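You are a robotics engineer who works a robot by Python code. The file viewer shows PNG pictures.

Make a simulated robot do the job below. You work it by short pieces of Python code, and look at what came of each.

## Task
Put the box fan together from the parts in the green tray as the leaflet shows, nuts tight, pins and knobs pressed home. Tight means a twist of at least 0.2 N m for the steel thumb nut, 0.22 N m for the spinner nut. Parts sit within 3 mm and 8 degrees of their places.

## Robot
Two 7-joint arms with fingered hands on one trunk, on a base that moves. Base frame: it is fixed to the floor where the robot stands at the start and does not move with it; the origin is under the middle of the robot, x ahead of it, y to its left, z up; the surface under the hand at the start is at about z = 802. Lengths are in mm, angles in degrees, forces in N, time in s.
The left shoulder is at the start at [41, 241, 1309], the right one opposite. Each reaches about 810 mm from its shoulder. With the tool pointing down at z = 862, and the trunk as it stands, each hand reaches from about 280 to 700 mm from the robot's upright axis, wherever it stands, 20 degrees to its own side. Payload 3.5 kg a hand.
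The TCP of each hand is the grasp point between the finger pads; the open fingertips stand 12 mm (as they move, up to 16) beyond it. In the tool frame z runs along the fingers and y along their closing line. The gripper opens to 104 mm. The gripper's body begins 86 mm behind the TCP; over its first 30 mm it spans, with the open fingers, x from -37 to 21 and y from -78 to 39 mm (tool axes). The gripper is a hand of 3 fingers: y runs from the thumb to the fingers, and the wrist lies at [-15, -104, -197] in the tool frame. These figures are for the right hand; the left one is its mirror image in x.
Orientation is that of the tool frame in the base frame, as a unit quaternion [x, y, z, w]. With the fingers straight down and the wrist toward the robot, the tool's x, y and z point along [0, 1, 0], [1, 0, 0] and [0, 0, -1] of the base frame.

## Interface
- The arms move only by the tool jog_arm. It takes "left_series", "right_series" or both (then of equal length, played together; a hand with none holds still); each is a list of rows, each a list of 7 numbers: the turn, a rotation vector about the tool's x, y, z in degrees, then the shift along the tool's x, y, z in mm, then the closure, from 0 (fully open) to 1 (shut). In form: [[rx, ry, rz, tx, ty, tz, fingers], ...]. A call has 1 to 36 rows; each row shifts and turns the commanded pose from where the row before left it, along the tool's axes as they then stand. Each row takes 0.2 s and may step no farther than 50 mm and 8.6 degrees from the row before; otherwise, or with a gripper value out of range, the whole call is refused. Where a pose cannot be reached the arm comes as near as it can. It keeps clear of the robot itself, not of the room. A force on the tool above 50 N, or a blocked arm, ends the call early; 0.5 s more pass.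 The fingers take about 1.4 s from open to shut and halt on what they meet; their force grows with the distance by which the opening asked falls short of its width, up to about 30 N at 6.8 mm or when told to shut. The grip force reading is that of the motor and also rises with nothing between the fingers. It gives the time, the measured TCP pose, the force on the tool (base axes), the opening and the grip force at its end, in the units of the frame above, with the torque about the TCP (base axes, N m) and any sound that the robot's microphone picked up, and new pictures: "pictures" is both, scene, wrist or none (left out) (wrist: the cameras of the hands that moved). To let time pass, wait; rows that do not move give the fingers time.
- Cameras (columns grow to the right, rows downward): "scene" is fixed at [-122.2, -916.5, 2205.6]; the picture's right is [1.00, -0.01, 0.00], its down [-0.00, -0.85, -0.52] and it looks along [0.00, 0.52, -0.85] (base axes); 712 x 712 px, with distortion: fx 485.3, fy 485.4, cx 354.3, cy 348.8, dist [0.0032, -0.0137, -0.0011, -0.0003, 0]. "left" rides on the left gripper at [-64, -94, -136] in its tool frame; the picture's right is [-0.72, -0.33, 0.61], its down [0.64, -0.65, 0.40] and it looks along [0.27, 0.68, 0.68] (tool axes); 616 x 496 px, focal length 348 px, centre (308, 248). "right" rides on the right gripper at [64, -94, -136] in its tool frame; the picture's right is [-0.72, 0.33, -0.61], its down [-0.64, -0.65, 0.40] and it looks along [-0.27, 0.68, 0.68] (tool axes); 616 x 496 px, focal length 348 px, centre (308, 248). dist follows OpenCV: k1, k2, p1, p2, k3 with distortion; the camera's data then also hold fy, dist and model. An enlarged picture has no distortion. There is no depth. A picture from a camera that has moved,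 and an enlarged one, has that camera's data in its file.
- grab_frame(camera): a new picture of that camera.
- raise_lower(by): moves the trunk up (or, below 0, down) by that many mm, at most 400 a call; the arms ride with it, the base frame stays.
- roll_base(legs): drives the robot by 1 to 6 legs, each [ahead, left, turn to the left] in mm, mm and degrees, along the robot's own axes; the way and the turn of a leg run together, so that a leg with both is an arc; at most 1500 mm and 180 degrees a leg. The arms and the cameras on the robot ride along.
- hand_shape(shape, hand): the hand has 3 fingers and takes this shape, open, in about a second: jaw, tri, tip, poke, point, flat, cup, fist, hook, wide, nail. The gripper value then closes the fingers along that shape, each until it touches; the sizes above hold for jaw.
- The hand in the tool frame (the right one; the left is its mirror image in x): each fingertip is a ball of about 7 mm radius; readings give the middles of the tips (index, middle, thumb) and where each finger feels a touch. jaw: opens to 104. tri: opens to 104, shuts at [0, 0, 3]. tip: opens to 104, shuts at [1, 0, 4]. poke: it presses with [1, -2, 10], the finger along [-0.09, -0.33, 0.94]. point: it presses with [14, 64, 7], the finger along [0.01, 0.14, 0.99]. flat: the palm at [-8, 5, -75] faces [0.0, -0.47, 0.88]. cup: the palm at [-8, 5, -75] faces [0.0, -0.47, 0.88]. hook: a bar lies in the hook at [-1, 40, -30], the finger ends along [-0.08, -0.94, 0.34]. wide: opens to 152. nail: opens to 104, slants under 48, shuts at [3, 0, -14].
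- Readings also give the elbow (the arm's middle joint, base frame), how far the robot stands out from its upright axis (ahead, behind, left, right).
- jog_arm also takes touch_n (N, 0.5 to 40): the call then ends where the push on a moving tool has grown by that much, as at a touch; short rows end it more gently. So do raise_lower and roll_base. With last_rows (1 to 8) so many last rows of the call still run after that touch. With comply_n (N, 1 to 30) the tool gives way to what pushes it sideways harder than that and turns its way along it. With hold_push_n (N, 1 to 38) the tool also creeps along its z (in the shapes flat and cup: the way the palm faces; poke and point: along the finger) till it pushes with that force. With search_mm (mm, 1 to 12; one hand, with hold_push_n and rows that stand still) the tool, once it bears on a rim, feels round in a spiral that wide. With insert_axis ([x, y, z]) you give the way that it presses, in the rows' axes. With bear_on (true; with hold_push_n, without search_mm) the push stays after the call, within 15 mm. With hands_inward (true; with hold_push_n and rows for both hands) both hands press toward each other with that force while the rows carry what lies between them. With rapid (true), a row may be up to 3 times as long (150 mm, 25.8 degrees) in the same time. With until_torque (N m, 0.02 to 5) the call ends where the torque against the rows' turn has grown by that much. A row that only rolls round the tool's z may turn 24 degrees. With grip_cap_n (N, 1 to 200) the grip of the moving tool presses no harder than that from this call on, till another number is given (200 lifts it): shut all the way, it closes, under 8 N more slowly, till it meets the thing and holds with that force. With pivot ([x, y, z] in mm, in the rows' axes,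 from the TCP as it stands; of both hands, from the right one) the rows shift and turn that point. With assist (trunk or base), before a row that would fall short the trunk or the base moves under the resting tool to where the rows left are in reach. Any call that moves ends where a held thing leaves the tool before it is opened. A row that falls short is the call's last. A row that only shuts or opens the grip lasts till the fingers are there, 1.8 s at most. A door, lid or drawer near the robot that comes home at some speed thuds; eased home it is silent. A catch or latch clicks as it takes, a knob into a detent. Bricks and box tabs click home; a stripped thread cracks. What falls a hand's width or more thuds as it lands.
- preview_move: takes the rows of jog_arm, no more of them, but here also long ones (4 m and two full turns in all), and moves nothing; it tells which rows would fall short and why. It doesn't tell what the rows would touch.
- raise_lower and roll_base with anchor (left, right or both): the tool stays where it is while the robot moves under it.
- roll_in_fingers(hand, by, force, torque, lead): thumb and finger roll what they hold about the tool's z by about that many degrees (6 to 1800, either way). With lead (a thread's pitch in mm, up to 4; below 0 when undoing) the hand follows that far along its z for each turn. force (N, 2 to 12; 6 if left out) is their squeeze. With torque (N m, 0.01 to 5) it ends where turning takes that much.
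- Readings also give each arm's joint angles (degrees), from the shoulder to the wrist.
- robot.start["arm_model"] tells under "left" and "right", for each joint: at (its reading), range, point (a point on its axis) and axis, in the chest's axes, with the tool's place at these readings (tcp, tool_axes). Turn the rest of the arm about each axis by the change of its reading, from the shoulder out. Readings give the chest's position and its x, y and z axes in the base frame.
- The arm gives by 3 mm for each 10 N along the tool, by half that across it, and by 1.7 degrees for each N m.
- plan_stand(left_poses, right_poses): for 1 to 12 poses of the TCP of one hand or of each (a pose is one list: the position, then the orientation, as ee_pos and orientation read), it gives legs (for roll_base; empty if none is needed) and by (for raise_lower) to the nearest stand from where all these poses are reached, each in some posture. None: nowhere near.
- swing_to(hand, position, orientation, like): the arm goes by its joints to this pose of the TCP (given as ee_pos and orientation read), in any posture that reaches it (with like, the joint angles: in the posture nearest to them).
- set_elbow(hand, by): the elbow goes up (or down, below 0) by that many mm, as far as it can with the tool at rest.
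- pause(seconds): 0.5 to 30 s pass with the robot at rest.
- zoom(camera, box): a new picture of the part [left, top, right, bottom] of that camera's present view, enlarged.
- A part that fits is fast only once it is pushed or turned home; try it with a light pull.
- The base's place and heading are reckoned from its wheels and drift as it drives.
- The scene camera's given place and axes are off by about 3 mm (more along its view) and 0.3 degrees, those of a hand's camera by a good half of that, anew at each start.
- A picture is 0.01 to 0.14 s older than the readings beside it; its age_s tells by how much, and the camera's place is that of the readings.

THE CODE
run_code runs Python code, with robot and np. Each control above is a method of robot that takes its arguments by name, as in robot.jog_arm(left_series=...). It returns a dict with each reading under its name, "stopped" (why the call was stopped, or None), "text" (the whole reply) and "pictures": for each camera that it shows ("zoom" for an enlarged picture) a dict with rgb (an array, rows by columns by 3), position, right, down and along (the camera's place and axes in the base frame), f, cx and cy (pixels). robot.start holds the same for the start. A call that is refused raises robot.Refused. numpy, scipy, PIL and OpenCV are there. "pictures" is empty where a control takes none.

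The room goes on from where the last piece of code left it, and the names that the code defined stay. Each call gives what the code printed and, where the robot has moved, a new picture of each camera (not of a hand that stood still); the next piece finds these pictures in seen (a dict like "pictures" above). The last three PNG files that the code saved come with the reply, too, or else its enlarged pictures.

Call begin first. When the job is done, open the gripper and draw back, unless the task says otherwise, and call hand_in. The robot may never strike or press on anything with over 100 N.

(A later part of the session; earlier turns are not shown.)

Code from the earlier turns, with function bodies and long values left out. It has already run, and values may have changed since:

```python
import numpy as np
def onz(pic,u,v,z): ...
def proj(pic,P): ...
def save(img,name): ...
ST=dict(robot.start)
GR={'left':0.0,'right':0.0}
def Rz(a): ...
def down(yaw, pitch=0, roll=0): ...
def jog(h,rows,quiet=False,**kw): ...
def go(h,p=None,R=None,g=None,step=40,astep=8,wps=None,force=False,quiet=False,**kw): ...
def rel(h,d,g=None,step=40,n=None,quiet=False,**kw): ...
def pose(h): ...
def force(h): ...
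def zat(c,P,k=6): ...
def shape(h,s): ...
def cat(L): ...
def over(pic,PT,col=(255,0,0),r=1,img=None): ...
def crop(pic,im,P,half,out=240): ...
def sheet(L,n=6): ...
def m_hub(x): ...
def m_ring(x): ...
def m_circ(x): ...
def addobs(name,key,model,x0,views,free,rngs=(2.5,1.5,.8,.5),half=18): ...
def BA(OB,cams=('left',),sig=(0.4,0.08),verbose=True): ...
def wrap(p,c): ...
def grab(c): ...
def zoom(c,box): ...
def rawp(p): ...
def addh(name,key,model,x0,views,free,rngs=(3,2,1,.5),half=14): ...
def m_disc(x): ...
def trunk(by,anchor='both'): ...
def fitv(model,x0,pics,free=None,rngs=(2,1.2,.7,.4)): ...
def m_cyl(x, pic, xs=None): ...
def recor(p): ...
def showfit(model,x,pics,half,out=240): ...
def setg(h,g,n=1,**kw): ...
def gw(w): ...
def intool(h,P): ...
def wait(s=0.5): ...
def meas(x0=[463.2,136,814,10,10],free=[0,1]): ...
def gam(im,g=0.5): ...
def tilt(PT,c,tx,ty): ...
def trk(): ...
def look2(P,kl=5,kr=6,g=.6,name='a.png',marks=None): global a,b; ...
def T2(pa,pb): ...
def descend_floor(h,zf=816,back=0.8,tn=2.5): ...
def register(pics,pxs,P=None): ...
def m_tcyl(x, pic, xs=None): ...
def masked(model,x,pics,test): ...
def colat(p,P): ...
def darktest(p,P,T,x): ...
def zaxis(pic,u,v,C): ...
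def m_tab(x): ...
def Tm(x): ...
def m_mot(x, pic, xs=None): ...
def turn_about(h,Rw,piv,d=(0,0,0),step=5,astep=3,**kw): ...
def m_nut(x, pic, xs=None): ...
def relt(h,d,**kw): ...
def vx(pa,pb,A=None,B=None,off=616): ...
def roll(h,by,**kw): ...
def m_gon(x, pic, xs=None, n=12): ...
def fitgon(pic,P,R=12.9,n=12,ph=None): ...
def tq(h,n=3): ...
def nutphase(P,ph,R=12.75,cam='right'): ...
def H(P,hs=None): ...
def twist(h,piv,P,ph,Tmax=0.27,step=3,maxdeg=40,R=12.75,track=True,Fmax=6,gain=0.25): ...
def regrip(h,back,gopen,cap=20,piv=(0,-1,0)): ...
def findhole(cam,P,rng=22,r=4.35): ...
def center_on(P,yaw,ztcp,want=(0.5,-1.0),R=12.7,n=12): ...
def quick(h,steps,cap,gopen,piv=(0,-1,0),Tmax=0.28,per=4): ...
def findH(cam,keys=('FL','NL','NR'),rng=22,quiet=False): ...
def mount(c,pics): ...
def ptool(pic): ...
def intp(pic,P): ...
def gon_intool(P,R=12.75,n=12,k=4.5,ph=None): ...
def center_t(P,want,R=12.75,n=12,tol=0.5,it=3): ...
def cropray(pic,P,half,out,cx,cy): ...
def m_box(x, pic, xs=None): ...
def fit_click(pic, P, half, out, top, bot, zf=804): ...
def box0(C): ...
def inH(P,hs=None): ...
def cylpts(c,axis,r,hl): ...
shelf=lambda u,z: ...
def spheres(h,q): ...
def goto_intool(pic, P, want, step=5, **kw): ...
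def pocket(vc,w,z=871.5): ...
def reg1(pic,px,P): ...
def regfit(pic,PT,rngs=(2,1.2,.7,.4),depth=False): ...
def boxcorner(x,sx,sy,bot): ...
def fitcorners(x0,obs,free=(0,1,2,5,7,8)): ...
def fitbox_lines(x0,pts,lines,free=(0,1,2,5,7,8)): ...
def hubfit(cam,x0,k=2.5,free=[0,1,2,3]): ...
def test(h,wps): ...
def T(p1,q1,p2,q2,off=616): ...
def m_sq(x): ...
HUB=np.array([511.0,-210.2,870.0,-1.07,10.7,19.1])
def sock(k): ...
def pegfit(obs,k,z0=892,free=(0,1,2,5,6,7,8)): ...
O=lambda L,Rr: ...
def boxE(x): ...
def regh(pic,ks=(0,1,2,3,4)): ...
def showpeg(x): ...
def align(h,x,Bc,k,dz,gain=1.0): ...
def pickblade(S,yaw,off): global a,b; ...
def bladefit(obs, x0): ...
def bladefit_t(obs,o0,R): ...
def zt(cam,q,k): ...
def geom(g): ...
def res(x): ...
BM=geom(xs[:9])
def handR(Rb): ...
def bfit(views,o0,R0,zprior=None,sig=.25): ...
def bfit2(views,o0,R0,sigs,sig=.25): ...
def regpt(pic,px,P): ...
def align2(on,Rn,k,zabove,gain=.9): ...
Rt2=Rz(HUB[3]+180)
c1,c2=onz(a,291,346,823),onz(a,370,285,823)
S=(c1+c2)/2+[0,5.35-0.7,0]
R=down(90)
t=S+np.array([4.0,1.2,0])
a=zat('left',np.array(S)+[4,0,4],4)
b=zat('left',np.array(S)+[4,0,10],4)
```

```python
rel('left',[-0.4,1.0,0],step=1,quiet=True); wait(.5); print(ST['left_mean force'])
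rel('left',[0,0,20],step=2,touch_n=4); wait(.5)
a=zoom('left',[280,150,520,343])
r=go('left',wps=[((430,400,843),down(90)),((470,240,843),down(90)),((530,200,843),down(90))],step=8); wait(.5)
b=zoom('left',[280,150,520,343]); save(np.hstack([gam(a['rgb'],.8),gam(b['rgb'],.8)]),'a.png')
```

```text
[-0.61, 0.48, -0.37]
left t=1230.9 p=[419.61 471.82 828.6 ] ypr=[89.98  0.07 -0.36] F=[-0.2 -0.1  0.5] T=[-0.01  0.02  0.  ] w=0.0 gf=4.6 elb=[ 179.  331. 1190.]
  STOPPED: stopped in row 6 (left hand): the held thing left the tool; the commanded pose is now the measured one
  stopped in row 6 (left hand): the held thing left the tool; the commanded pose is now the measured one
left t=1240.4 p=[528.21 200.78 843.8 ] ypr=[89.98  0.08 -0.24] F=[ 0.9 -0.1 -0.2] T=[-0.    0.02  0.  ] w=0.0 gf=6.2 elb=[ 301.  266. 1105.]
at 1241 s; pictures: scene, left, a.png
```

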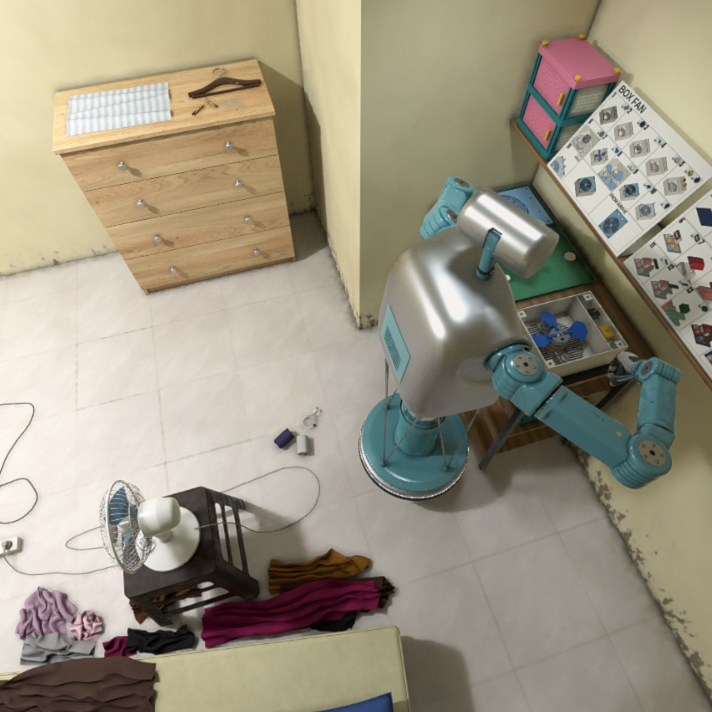

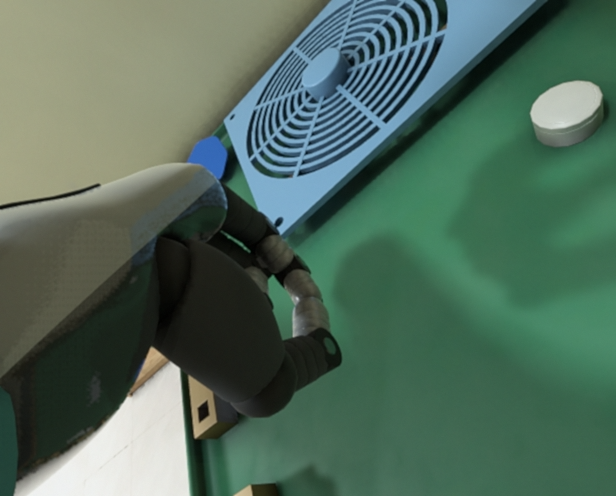

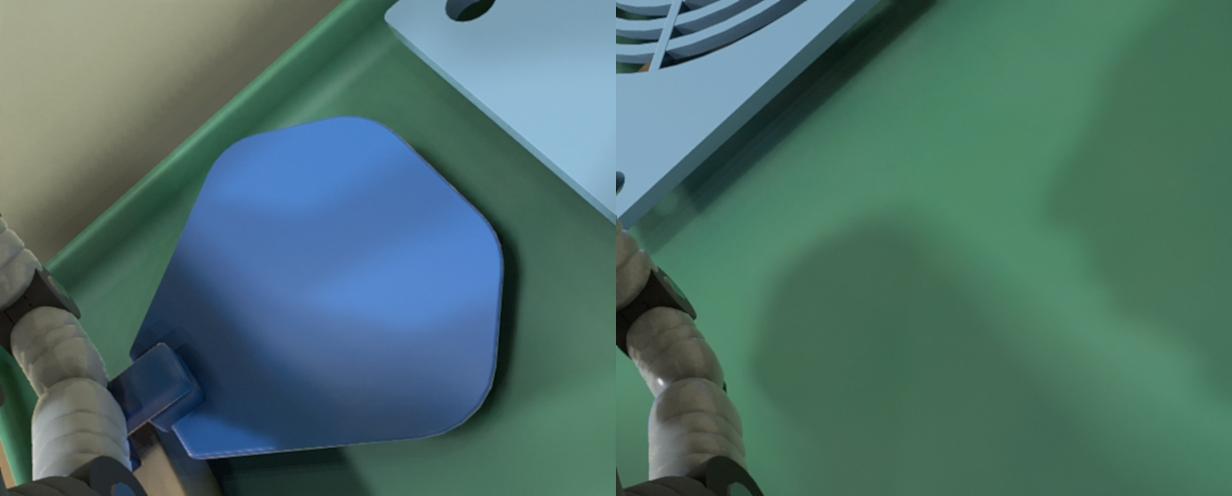

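```python
rel('left',[0,0,25],step=10,quiet=True)
shape('left','tip'); setg('left',0.74)
go('left',wps=[((440,400,885),down(90)),((400,470,866),down(90))],step=25); wait(.5)
a=zat('left',[422,470,830],4.5); save(gam(a['rgb'],.8),'a.png')
```

```text
left t=1242.8 p=[531.34 199.37 868.7 ] ypr=[89.98  0.07 -0.36] F=[ 0.1 -0.1 -0.1] T=[-0.    0.02  0.03] w=92.9 gf=0.1 elb=[ 304.  267. 1119.]
[[-0.4, 53.3, 4.1], [8.9, -4.0, -46.8], [-1.1, -56.5, 2.8]]
w 26.4 gf 0.0 tips [[-0.3, 19.2, 2.5], [8.8, -3.2, -47.2], [1.1, -21.4, 2.6]] {'left_mean force': [0.02, -0.18, 0.02], 'right_mean force': [0.09, 0.01, 0.06]}
left t=1247.9 p=[399.03 471.89 867.5 ] ypr=[89.98  0.15  0.21] F=[0.  0.  0.4] T=[-0.01  0.    0.01] w=29.9 gf=0.0 elb=[ 151.  337. 1220.]
at 1248 s; pictures: scene, left, a.png
```

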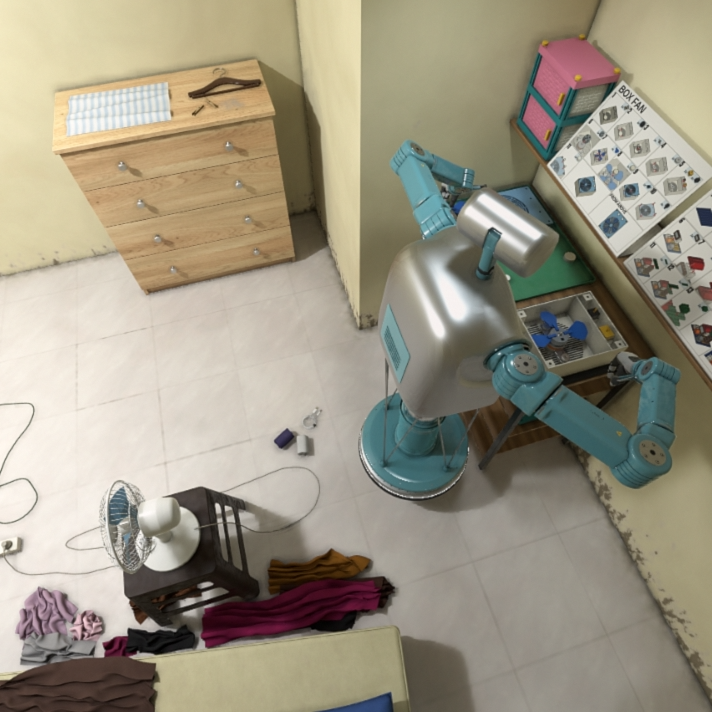

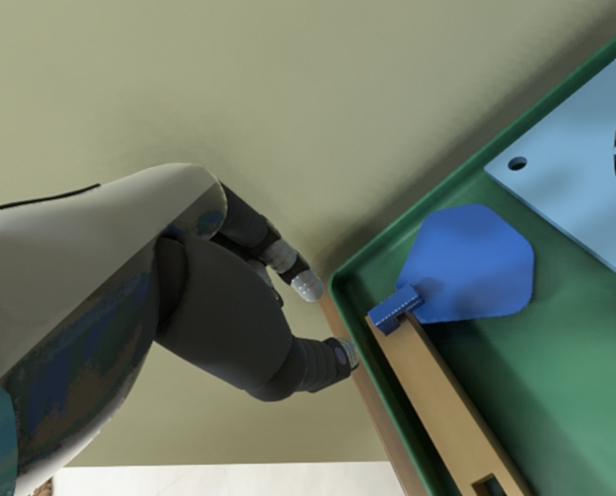

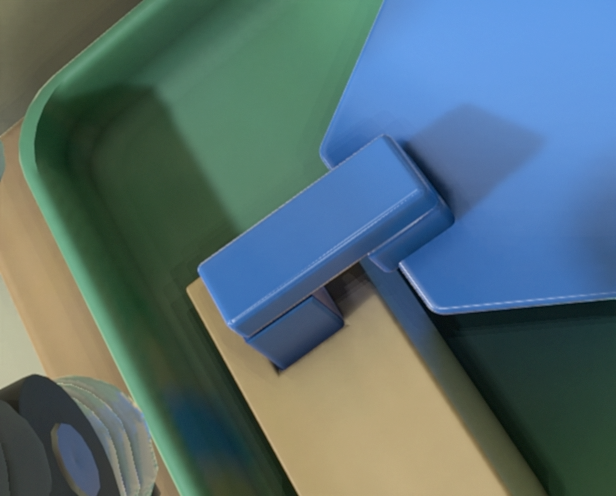

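```python
c1,c2=onz(a,280,373,823),onz(a,345,323,823); S=(c1+c2)/2+[0,5.35,0]; print(S)
D={'il':(197,267),'ir':(230,328),'ol':(386,132),'or':(428,188),'dor':(455,220),'dir':(386,272),'pl':(319,154),'pr':(440,315),'tir':(245,341),'tor':(311,295)}
for zp in(None,831,833,835):
    o1,R1_=bfit([(a,D)],S+[0,0,10],Rz(0),zp); zax=R1_.apply([0,0,1]); print('  at wood',(o1-zax*(o1[2]-823)/zax[2]-S).round(1))
```

```text
[413.81 468.14 823.  ]
origin [414.87 468.19 833.35] ypr [ 0.7  5.3 -1.5] err 0.36
  at wood [ 0.1 -0.2  0. ]
origin [414.49 469.17 831.5 ] ypr [ 0.5  4.9 -1.6] err 0.41
  at wood [-0.   0.8  0. ]
origin [414.81 468.34 833.07] ypr [ 0.7  5.3 -1.5] err 0.37
  at wood [ 0.1 -0.1  0. ]
origin [415.14 467.51 834.65] ypr [ 0.9  5.7 -1.3] err 0.41
  at wood [ 0.2 -0.9  0. ]
at 1248 s; pictures: none, as the robot has not moved
```

```python
o1,R1_=bfit([(a,D)],S+[0,0,10],Rz(0),833.2)
Rh2=handR(R1_); m_=intp(a,o1+R1_.apply([3.5,0,0.6])); p,R=pose('left'); mid=p+R.apply(m_); print(mid)
t=mid-Rh2.apply([-0.5,-.5,3.5])
go('left',t-Rh2.apply([0,0,16]),Rh2,step=5,quiet=True); wait(.5)
go('left',t,Rh2,step=2,touch_n=2); wait(.5)
a=zat('left',o1+R1_.apply([10,0,-4]),5); save(gam(a['rgb'],.7),'a.png')
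```

```text
origin [414.85 468.25 833.23] ypr [ 0.7  5.3 -1.5] err 0.36
[418.34 469.68 833.34]
left t=1252.6 p=[419.89 470.28 835.3 ] ypr=[90.87 -1.21  5.16] F=[-0.2 -0.8  0. ] T=[-0.02 -0.04  0.01] w=29.9 gf=0.1 elb=[ 186.  329. 1183.]
at 1253 s; pictures: scene, left, a.png
```

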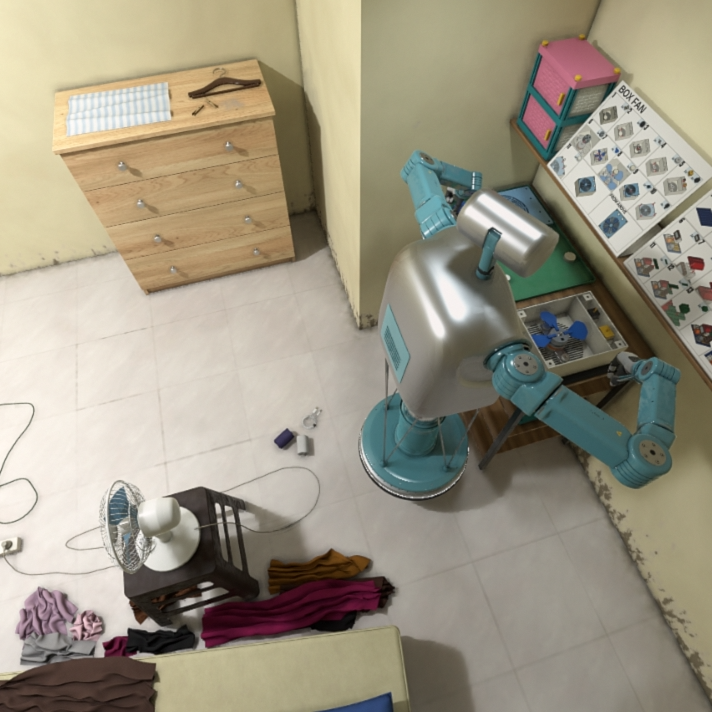

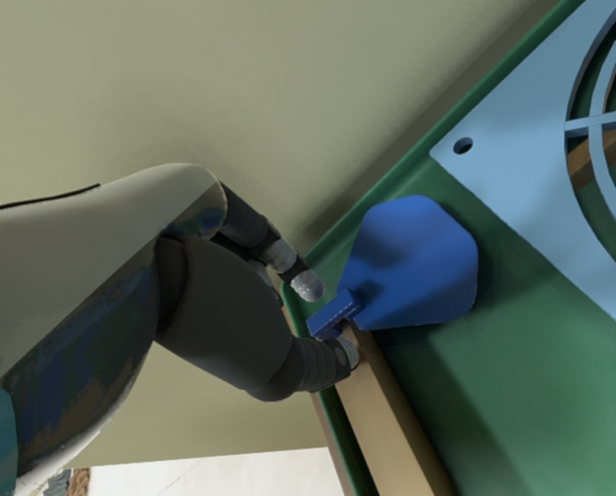

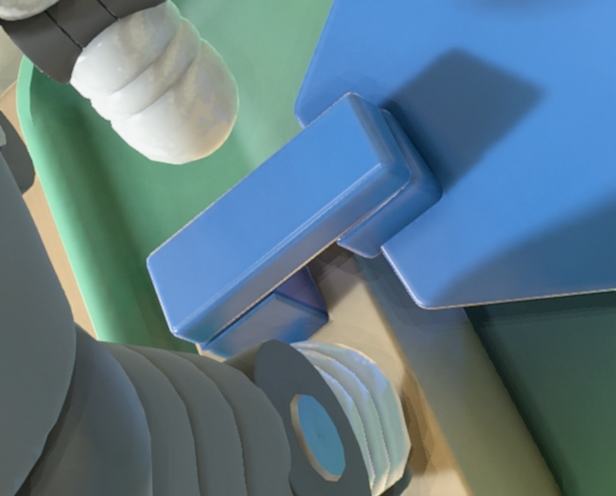

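```python
D={'il':(145,261),'ir':(173,333),'ol':(352,91),'or':(388,165),'dor':(444,194),'dir':(371,261),'pl':(293,108),'pr':(424,310),'tor':(275,291),'tir':(199,349)}
o2,R2_=bfit([(a,D)],o1,R1_); it=intp(a,o2); print(it)
o3_,R3_=bfit([(a,D)],o1,R1_,833.2); it2=intp(a,o3_); print(it2)
it=(it+it2)/2; d=it-np.array([3.5,-0.5,3.8]); print(d)
relt('left',np.clip(d,-2.5,2.5),step=1,quiet=True); wait(.5)
setg('left',1.0,grip_cap_n=7); wait(.5)
setg('left',1.0,grip_cap_n=11); wait(.5)
a0=zoom('left',[280,170,520,363])
r=relt('left',[0,0,-16],step=2,touch_n=5); wait(.5)
a1=zoom('left',[280,170,520,363]); save(np.hstack([gam(a0['rgb'],.8),gam(a1['rgb'],.8)]),'a.png')
```

```text
origin [415.57 469.95 831.97] ypr [-0.2  4.1 -2. ] err 0.5
[ 5.24 -1.58  4.39]
origin [416.06 469.39 832.87] ypr [-0.4  3.8 -1.9] err 0.59
[ 4.84 -2.18  3.46]
[ 1.54 -1.38  0.12]
w 9.3 gf 6.5 tips [[-2.2, 9.2, 3.6], [9.0, -3.2, -51.1], [0.3, -11.2, 2.0]] {'left_mean force': [0.17, -0.02, 0.07], 'left_touch': [[-1.4, 4.6, 3.6], None, [0.5, -5.0, 1.9]], 'right_mean force': [-0.13, 0.04, -0.07]}
w 6.5 gf 10.6 tips [[-0.7, 8.7, 3.0], [7.9, -2.4, -58.0], [0.0, -10.4, 1.6]] {'left_mean force': [-0.61, 0.47, -0.09], 'left_touch': [[-1.3, 5.3, 4.5], None, [0.0, -5.1, 2.8]], 'right_mean force': [0.05, -0.19, 0.51]}
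left t=1259.9 p=[418.26 470.02 852.5 ] ypr=[90.87 -1.21  5.16] F=[-0.5  0.4  0.3] T=[ 0.01 -0.01  0.  ] w=7.4 gf=10.4 elb=[ 180.  332. 1190.]
  left_touch: [[-0.8, 5.0, 3.1], None, [0.4, -4.6, 3.4]]
at 1260 s; pictures: scene, left, a.png
```

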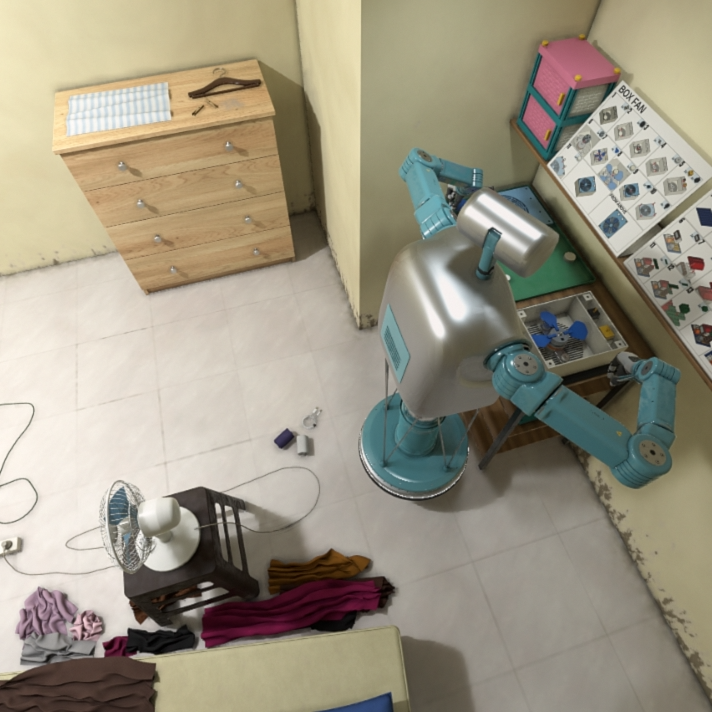

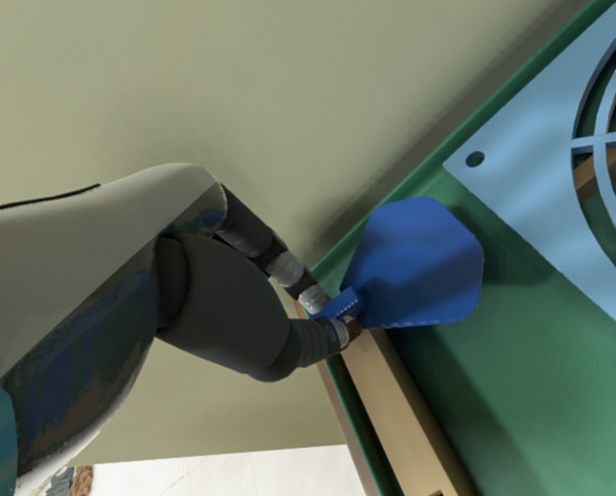

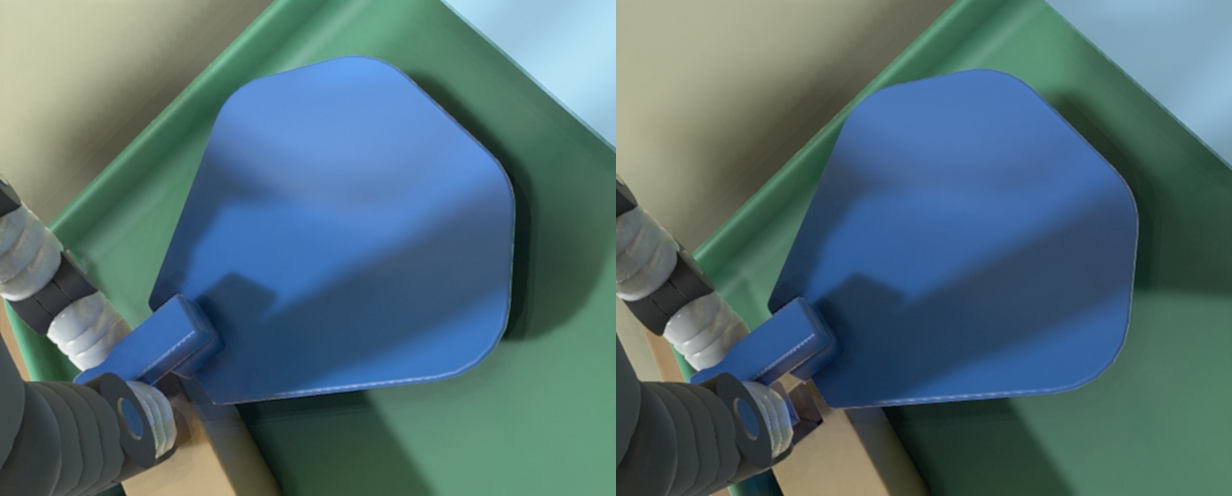

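```python
def iou(a0,a1):
    m0=(a0['rgb'][...,2].astype(int)-a0['rgb'][...,1]>22)&(a0['rgb'][...,0]<110); m1=(a1['rgb'][...,2].astype(int)-a1['rgb'][...,1]>22)&(a1['rgb'][...,0]<110); return (m0&m1).sum()/(m0|m1).sum()
r=go('left',wps=[((430,400,860),down(90)),((480,240,860),down(80)),((550,150,860),down(-0.4))],step=10,astep=3); wait(.5)
a2=zoom('left',[280,170,520,363]); print(iou(a1,a2),ST['left_grip_width'],ST['left_touch'])
R3=down(-0.4); s3=sock(3); tt=s3-R3.apply([3.5,-0.3,0])
if not r['stopped'] and ST['left_grip_width']>4:
    go('left',(540,70,950),R3,step=10,quiet=True)
    r=go('left',(tt[0],tt[1],950),R3,step=12)
    if not r['stopped']:
        go('left',(tt[0],tt[1],899),R3,step=5,touch_n=3); wait(.5)
test('right',[((445,-445,960),down(42,-3))])
look2(s3+[0,-8,15],5,8,0.7)
```

```text
left t=1271.7 p=[550.64 150.24 859.5 ] ypr=[-0.31  0.16 -0.02] F=[1.3 1.1 0.1] T=[-0.02  0.04  0.02] w=8.0 gf=11.2 elb=[ 234.  316. 1160.]
  left_touch: [[-1.3, 4.7, 4.2], None, [-0.1, -4.9, 2.6]]
0.5943782398286118 8.0 [[-0.5, 4.5, 4.9], None, [0.0, -5.4, 3.5]]
left t=1280.9 p=[ 512.04 -234.    949.  ] ypr=[-0.47  0.23 -0.11] F=[-0.3  0.2 -0.3] T=[ 0.01 -0.01  0.  ] w=5.8 gf=11.0 elb=[ 420.   57. 1107.]
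  left_touch: [[-0.9, 5.0, 4.0], None, [-0.1, -4.9, 3.0]]
left t=1283.6 p=[ 511.64 -232.12  899.8 ] ypr=[-0.47 -0.25 -0.05] F=[-0.  -0.7  0.3] T=[0.03 0.02 0.01] w=6.9 gf=11.0 elb=[ 409.   63. 1090.]
  left_touch: [[-0.6, 4.5, 4.0], None, [-0.3, -5.5, 3.6]]
[ 445 -445  960] [42. -3. -0.] (98, 'body', 'shelf', 0) 0.3 [ 93.  78. -99. 137.  68. -49.  22.] every row is in reach
right fingertips at the last pose, as now bent (base frame): [[551.0, -292.0, 956.0], [566.0, -300.0, 956.0], [543.0, -316.0, 95
at 1284 s; pictures: scene, left, a.png
```

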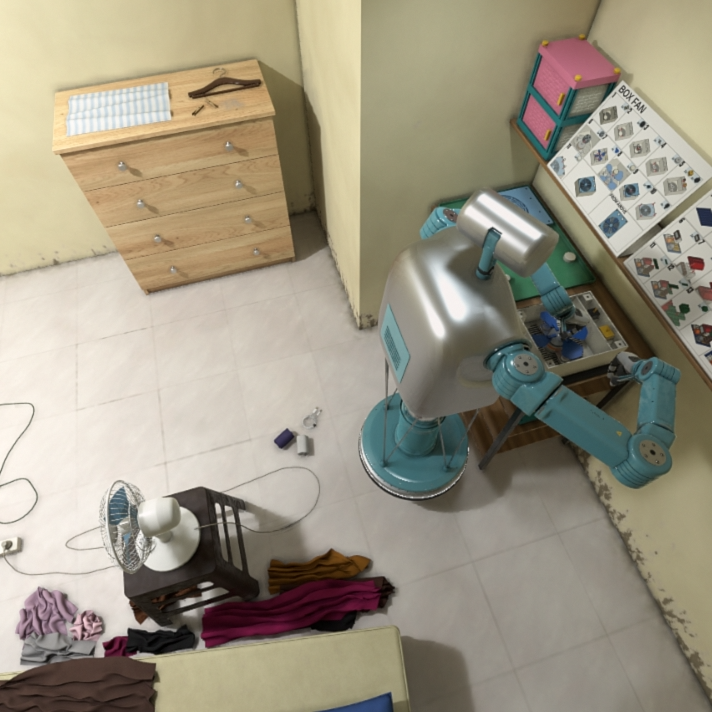

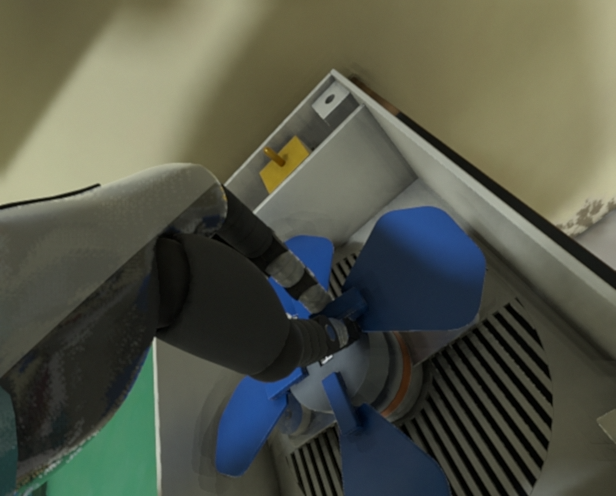

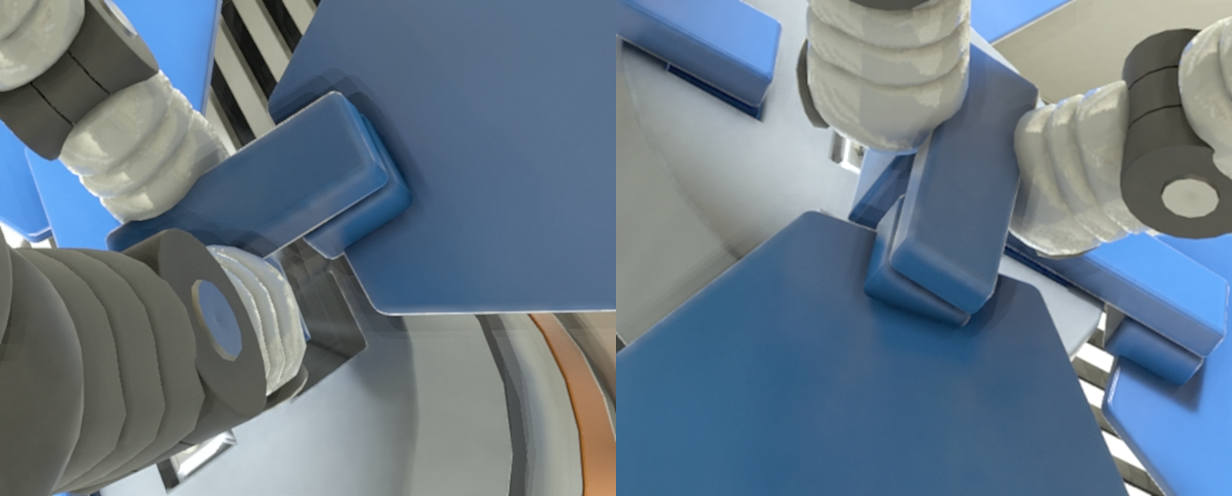

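```python
Rt3=Rz(HUB[3]+270); s2=sock(2)
ar=regpt(a,(367,346),s3+Rt3.apply([5.35,-5.35,0])); br=regpt(b,(762-616,122),s2+Rt2.apply([-5.35,5.35,0]))
DL={'il':(106,238),'ol':(337,90),'or':(375,163),'dor':(413,199),'dir':(333,260),'pl':(267,108),'pr':(381,315),'bor':(311,338)}
DR={'il':(1040-616,85),'or':(902-616,240),'ol':(992-616,288),'dor':(866-616,295),'pr':(808-616,210),'pl':(1040-616,287),'bor':(849-616,218)}
def fitshow(k,z0):
    on,Rn=bfit2([(ar,DL),(br,DR)],sock(k)+[0,0,z0],Rz(HUB[3]+90*k),[.3,.2]); ft=on+Rn.apply([0,0,-17.4]); print('foot-sock',ft-sock(k))
    for p_,D in((ar,DL),(br,DR)): print({n:(proj(p_,on+Rn.apply(BM[n]))[0]-np.array(px)).round(0).tolist() for n,px in D.items()})
    Pm=np.array([on+Rn.apply(q) for q in BM.values()])
    save(np.hstack([over(p_,Pm,img=over(p_,m_hub(HUB),img=gam(p_['rgb'],.7),r=.8),r=2,col=(255,255,0)) for p_ in(ar,br)]),'b.png')
    return on,Rn
on,Rn=fitshow(3,25)
p,R=pose('left'); print('origin in tool',R.inv().apply(on-p))
```

```text
regpt [0.66 2.28 0.  ]
regpt [-0.96  2.01  0.  ]
origin [ 511.37 -230.61  896.41] ypr [-94.2   7.5  -2.8] err 1.04 offs [ 0.1  0.1  0.1 -0.  -0.1 -0.1]
foot-sock [-0.19  1.01  9.18]
{'il': [3.0, -3.0], 'ol': [3.0, 3.0], 'or': [-2.0, -1.0], 'dor': [5.0, 8.0], 'dir': [-1.0, -2.0], 'pl': [3.0, -1.0], 'pr': [5.0, -1.0], 'bor': [2.0, -0.0]}
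{'il': [2.0, -3.0], 'or': [9.0, -1.0], 'ol': [-2.0, -1.0], 'dor': [-4.0, -2.0], 'pr': [0.0, 8.0], 'pl': [-1.0, -4.0], 'bor': [1.0, -3.0]}
origin in tool [ 1.61 -0.24  3.79]
at 1284 s; pictures: b.png
```

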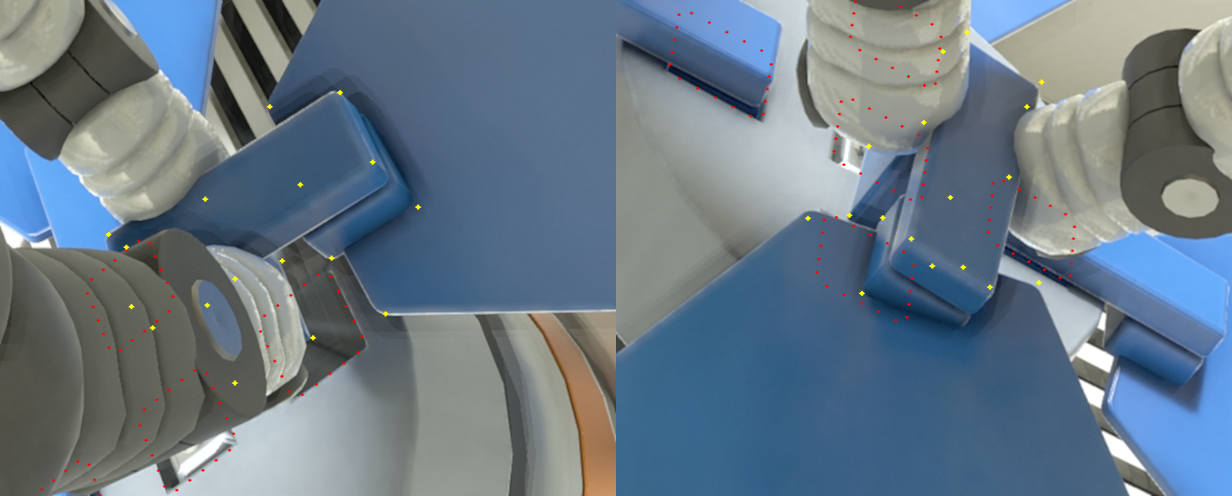

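```python
align2(on,Rn,3,4,.95)
look2(s3+[0,-8,13],5.5,8,0.7)
```

```text
left t=1285.6 p=[ 510.58 -230.36  895.5 ] ypr=[ 3.33  2.38 -7.32] F=[-0.6  0.1 -0.4] T=[ 0.05 -0.    0.05] w=6.9 gf=10.4 elb=[ 399.   84. 1073.]
  left_touch: [[-1.5, 4.3, 3.6], None, [-0.3, -4.4, 2.8]]
at 1286 s; pictures: scene, left, a.png
```

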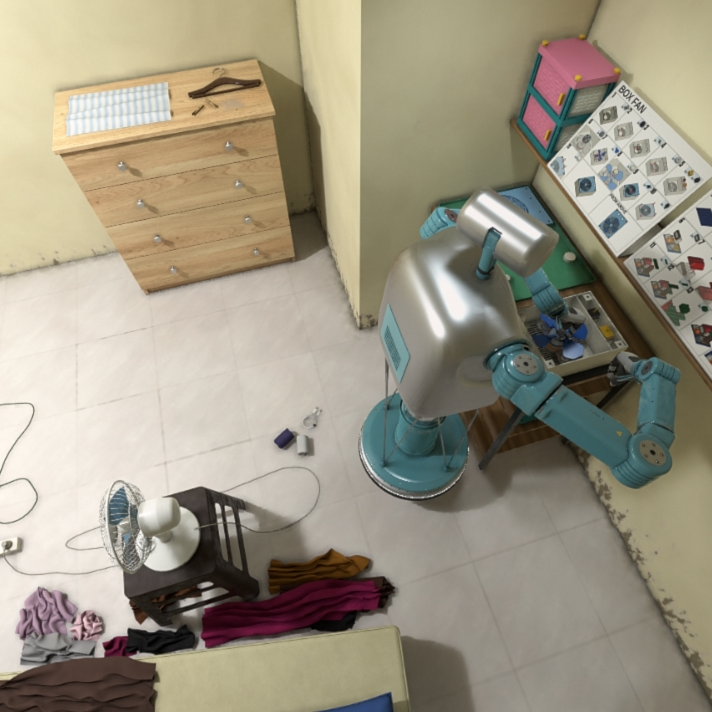

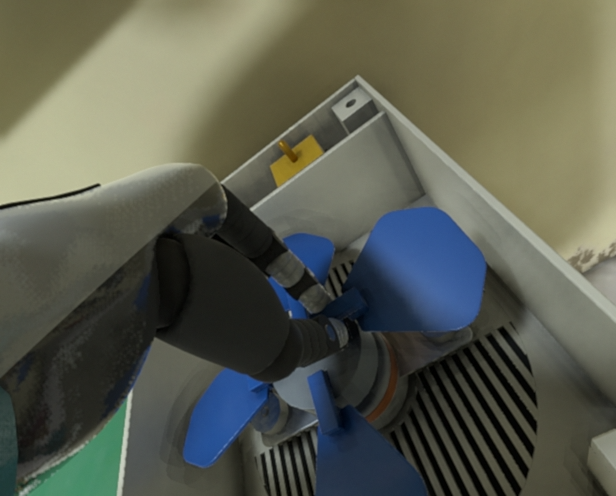

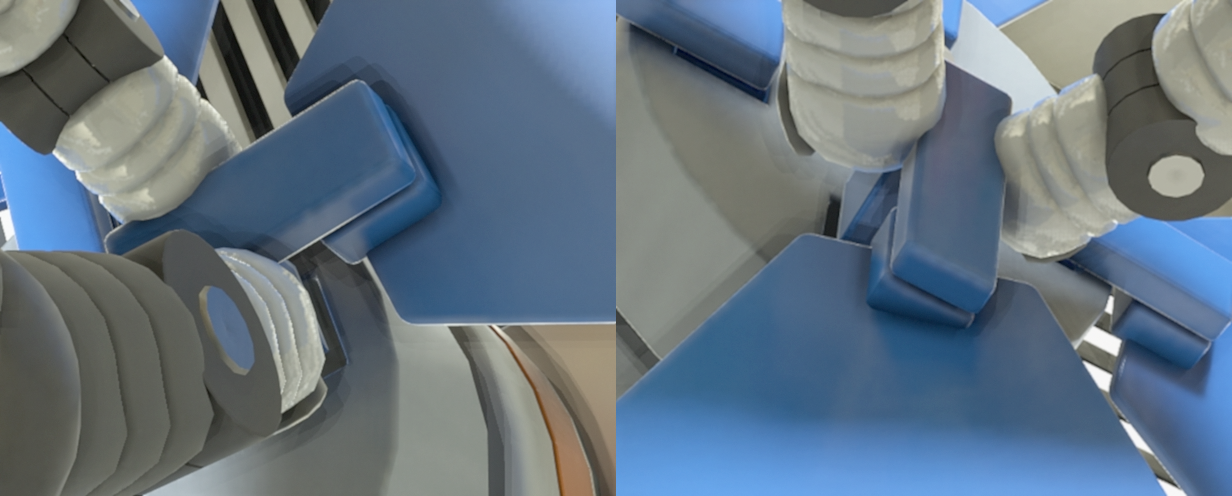

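```python
ar=regpt(a,(348,365),s3+Rt3.apply([5.35,-5.35,0])); br=regpt(b,(832-616,193),s3+Rt3.apply([-5.35,-5.35,0])); regpt(b,(769-616,103),s2+Rt2.apply([-5.35,5.35,0]))
DL={'il':(102,240),'ol':(361,78),'or':(401,158),'dor':(443,198),'dir':(356,266),'pl':(283,97),'pr':(408,325),'bor':(330,349)}
DR={'il':(1012-616,95),'or':(903-616,243),'ol':(990-616,288),'dor':(868-616,304),'pr':(802-616,232),'pl':(1034-616,285),'bor':(838-616,241),'bir':(844-616,180)}
on,Rn=fitshow(3,21)
align2(on,Rn,3,2.0,.7)
rel('left',[0,0,-7],step=.7,touch_n=1.8); wait(.5); print(force('left'))
look2(s3+[0,-8,10],5.5,8,0.7)
```

```text
regpt [0.26 2.14 0.  ]
regpt [-1.14  2.29  0.  ]
regpt [-1.08  2.38  0.  ]
origin [ 510.94 -229.92  890.62] ypr [-90.7   1.1  -0.8] err 1.1 offs [ 0.1  0.1  0.3 -0.1 -0.  -0.1]
foot-sock [-0.16 -0.27  3.23]
{'il': [7.0, -5.0], 'ol': [4.0, 4.0], 'or': [-1.0, -0.0], 'dor': [6.0, 11.0], 'dir': [-3.0, -2.0], 'pl': [5.0, 1.0], 'pr': [4.0, 1.0], 'bor': [2.0, 4.0]}
{'il': [3.0, -5.0], 'or': [9.0, -2.0], 'ol': [2.0, -5.0], 'dor': [-4.0, 1.0], 'pr': [-0.0, 9.0], 'pl': [-0.0, -3.0], 'bor': [-2.0, 2.0], 'bir': [2.0, -3.0]}
left t=1286.8 p=[ 510.8  -231.05  894.8 ] ypr=[ 3.36  2.71 -7.78] F=[-0.5  0.2  0.4] T=[ 0.    0.   -0.02] w=6.9 gf=10.3 elb=[ 397.   84. 1072.]
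  left_touch: [[-0.7, 5.0, 3.5], None, [-0.1, -4.6, 2.9]]
left t=1289.7 p=[ 510.05 -229.69  887.5 ] ypr=[ 3.36  2.71 -7.78] F=[ 0.3 -1.3  0. ] T=[-0.03 -0.02  0.01] w=6.9 gf=11.0 elb=[ 398.   84. 1069.]
  left_touch: [[-0.5, 5.3, 4.5], None, [-0.3, -4.9, 2.9]]
[-0.29 -0.65 -1.2 ]
at 1290 s; pictures: scene, left, b.png, a.png
```

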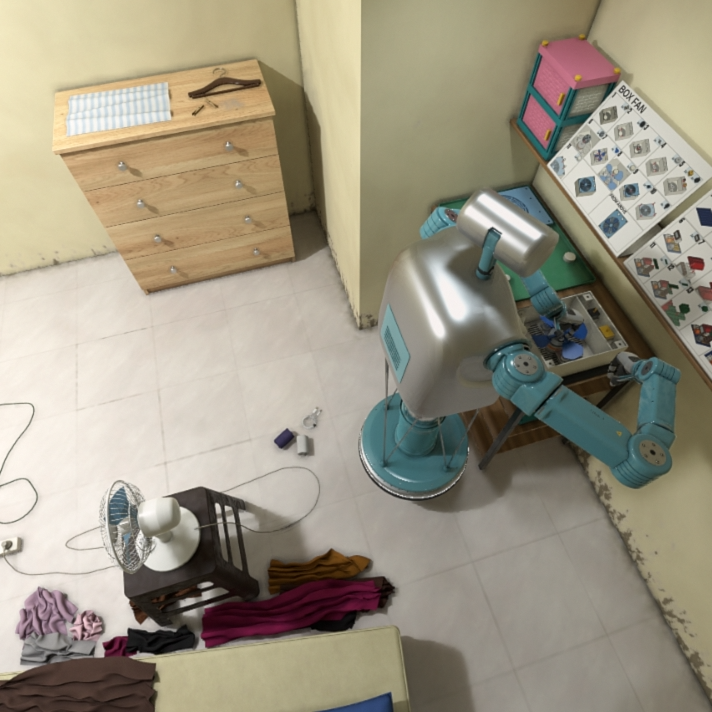

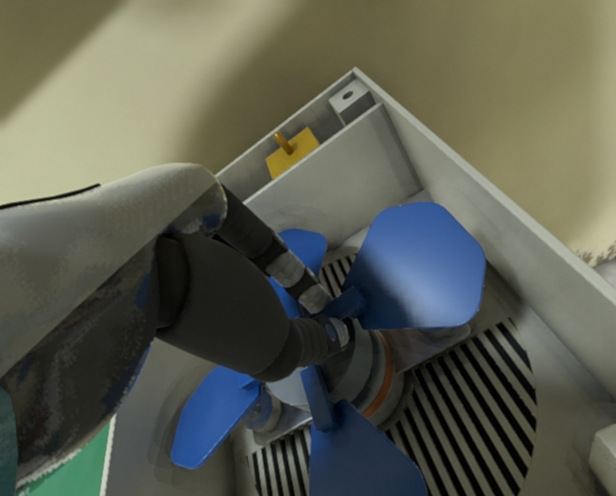

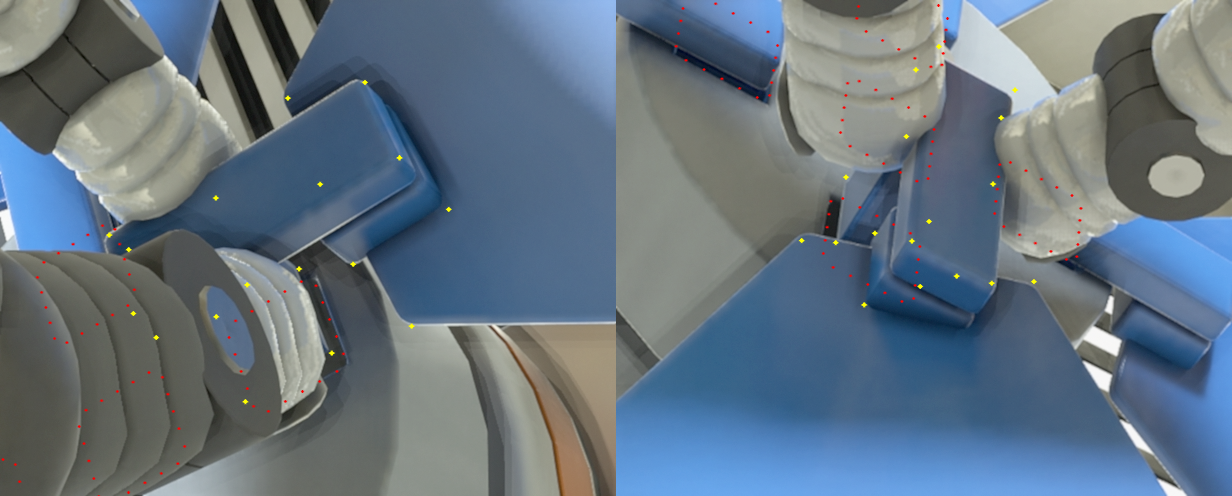

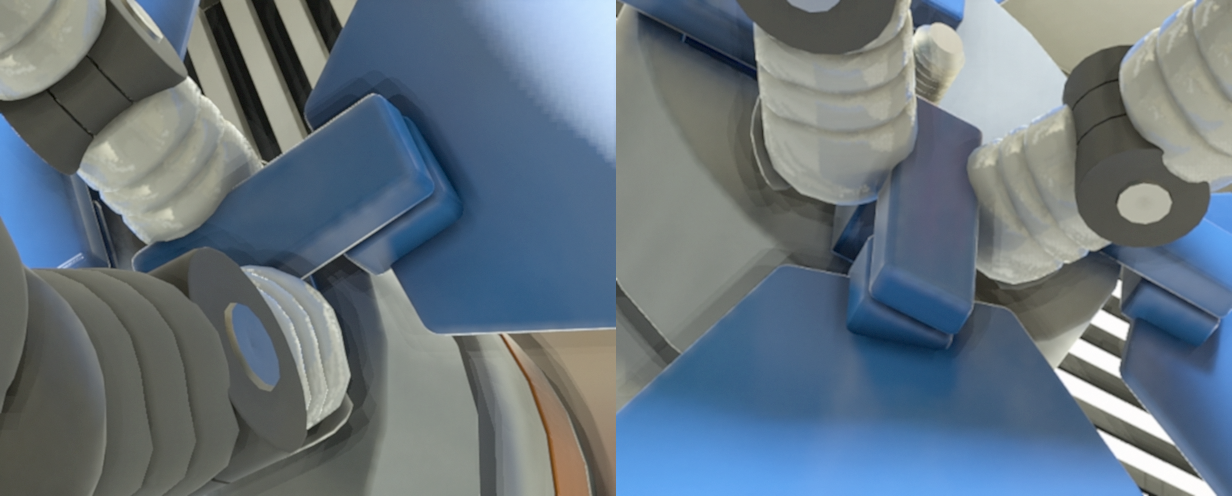

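```python
rel('left',[0,0,-8],step=.7,touch_n=3); wait(.5); print(force('left'))
setg('left',0.82,grip_cap_n=7); wait(.5)
rel('left',[0,0,25],step=4,touch_n=4); wait(.5)
look2(s3+[0,-8,6],4,7,0.7)
```

```text
left t=1292.4 p=[ 511.31 -230.36  883.1 ] ypr=[ 3.36  2.71 -7.78] F=[0.6 0.2 0.1] T=[-0.01 -0.01 -0.02] w=6.9 gf=11.4 elb=[ 394.   86. 1064.]
  STOPPED: stopped in row 8 (left hand): the force on the tool changed by as much as was asked; the commanded pose now lies on the row's line, as far along as the tool got
  left_touch: [[-1.2, 5.2, 3.7], None, [0.5, -5.9, 3.1]]
  stopped in row 8 (left hand): the force on the tool changed by as much as was asked; the commanded pose now lies on the row's line, as far along as the tool got
[-0.74 -0.41  0.5 ]
w 18.4 gf 0.0 tips [[-0.1, 15.4, 3.5], [7.9, -2.4, -58.0], [0.1, -16.3, 2.0]] {'left_mean force': [0.24, -0.45, 0.68], 'left_touch': [None, None, [5.8, -18.6, 10.6]], 'right_mean force': [0.03, -0.04, 0.37]}
left t=1296.4 p=[ 509.42 -229.71  907.9 ] ypr=[ 3.2   2.72 -7.78] F=[-0.3 -0.  -0.1] T=[-0.02  0.01  0.  ] w=17.7 gf=0.1 elb=[ 398.   86. 1076.]
at 1297 s; pictures: scene, left, a.png
```

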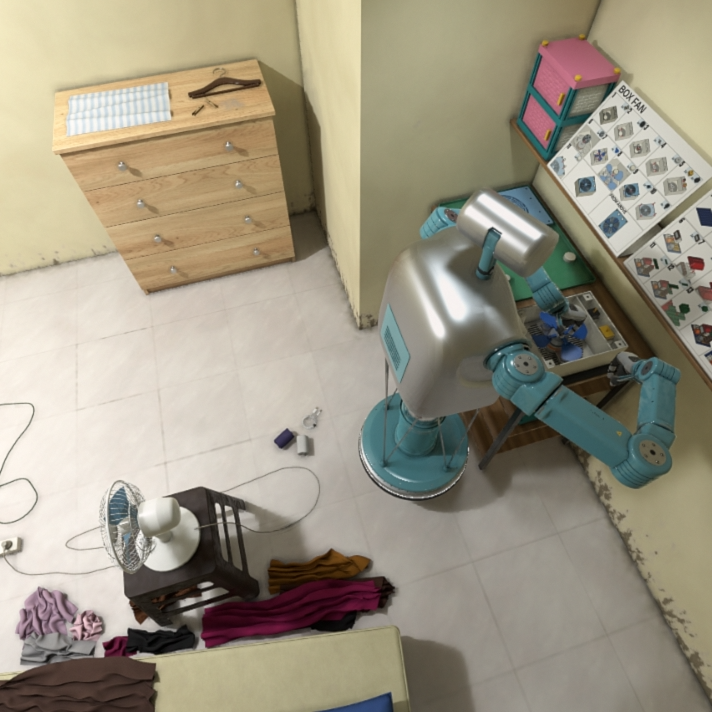

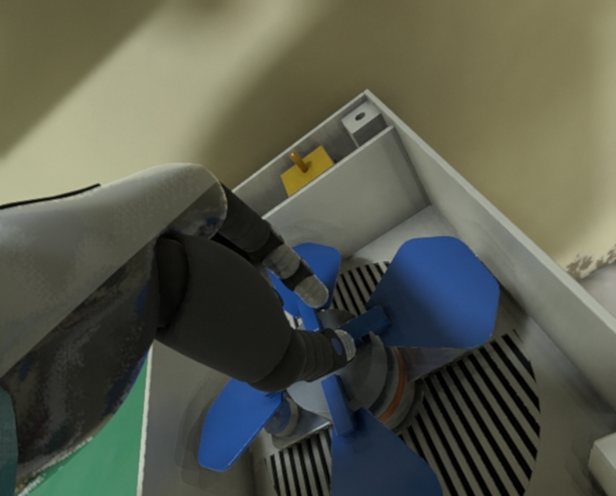

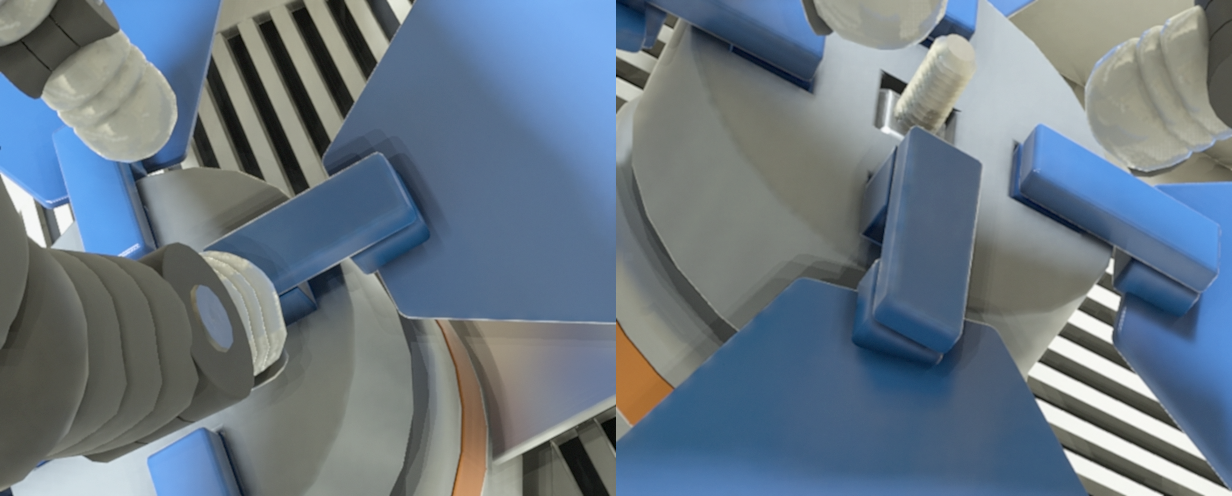

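```python
setg('left',0.99,grip_cap_n=5); wait(.5)
go('left',(511.3,-228.8,900),down(-0.4),step=3); wait(.5)
rel('left',[0,0,-18],step=1,touch_n=5); wait(.5); print(force('left'))
rel('left',[0,0,22],step=5,quiet=True)
go('left',(545,-190,935),down(-20),step=15,quiet=True)
go('right',(520,-385,1020),down(60,-3),step=25,quiet=True); wait(.5)
look2(HUB[:3],3.5,6,0.7)
```

```text
w 0.2 gf 5.3 tips [[-2.0, 3.7, 3.2], [10.0, -2.6, -50.1], [0.3, -6.5, 2.8]] {'left_mean force': [-0.08, 0.1, -0.15], 'right_mean force': [-0.01, 0.0, -0.17]}
left t=1299.8 p=[ 512.45 -228.92  901.  ] ypr=[-0.47 -0.27 -0.21] F=[-0.5 -0.3  0.2] T=[-0.01  0.   -0.04] w=0.2 gf=5.2 elb=[ 409.   66. 1084.]
left t=1304.7 p=[ 512.95 -228.64  886.4 ] ypr=[-0.47 -0.2  -0.3 ] F=[-0.3  0.1  1.3] T=[0.03 0.04 0.01] w=0.2 gf=4.5 elb=[ 407.   68. 1077.]
  STOPPED: stopped in row 18 (left hand): the force on the tool changed by as much as was asked; the commanded pose now lies on the row's line, as far along as the tool got
  stopped in row 18 (left hand): the force on the tool changed by as much as was asked; the commanded pose now lies on the row's line, as far along as the tool got
[0.23 0.45 2.1 ]
at 1310 s; pictures: scene, right, left, a.png
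```

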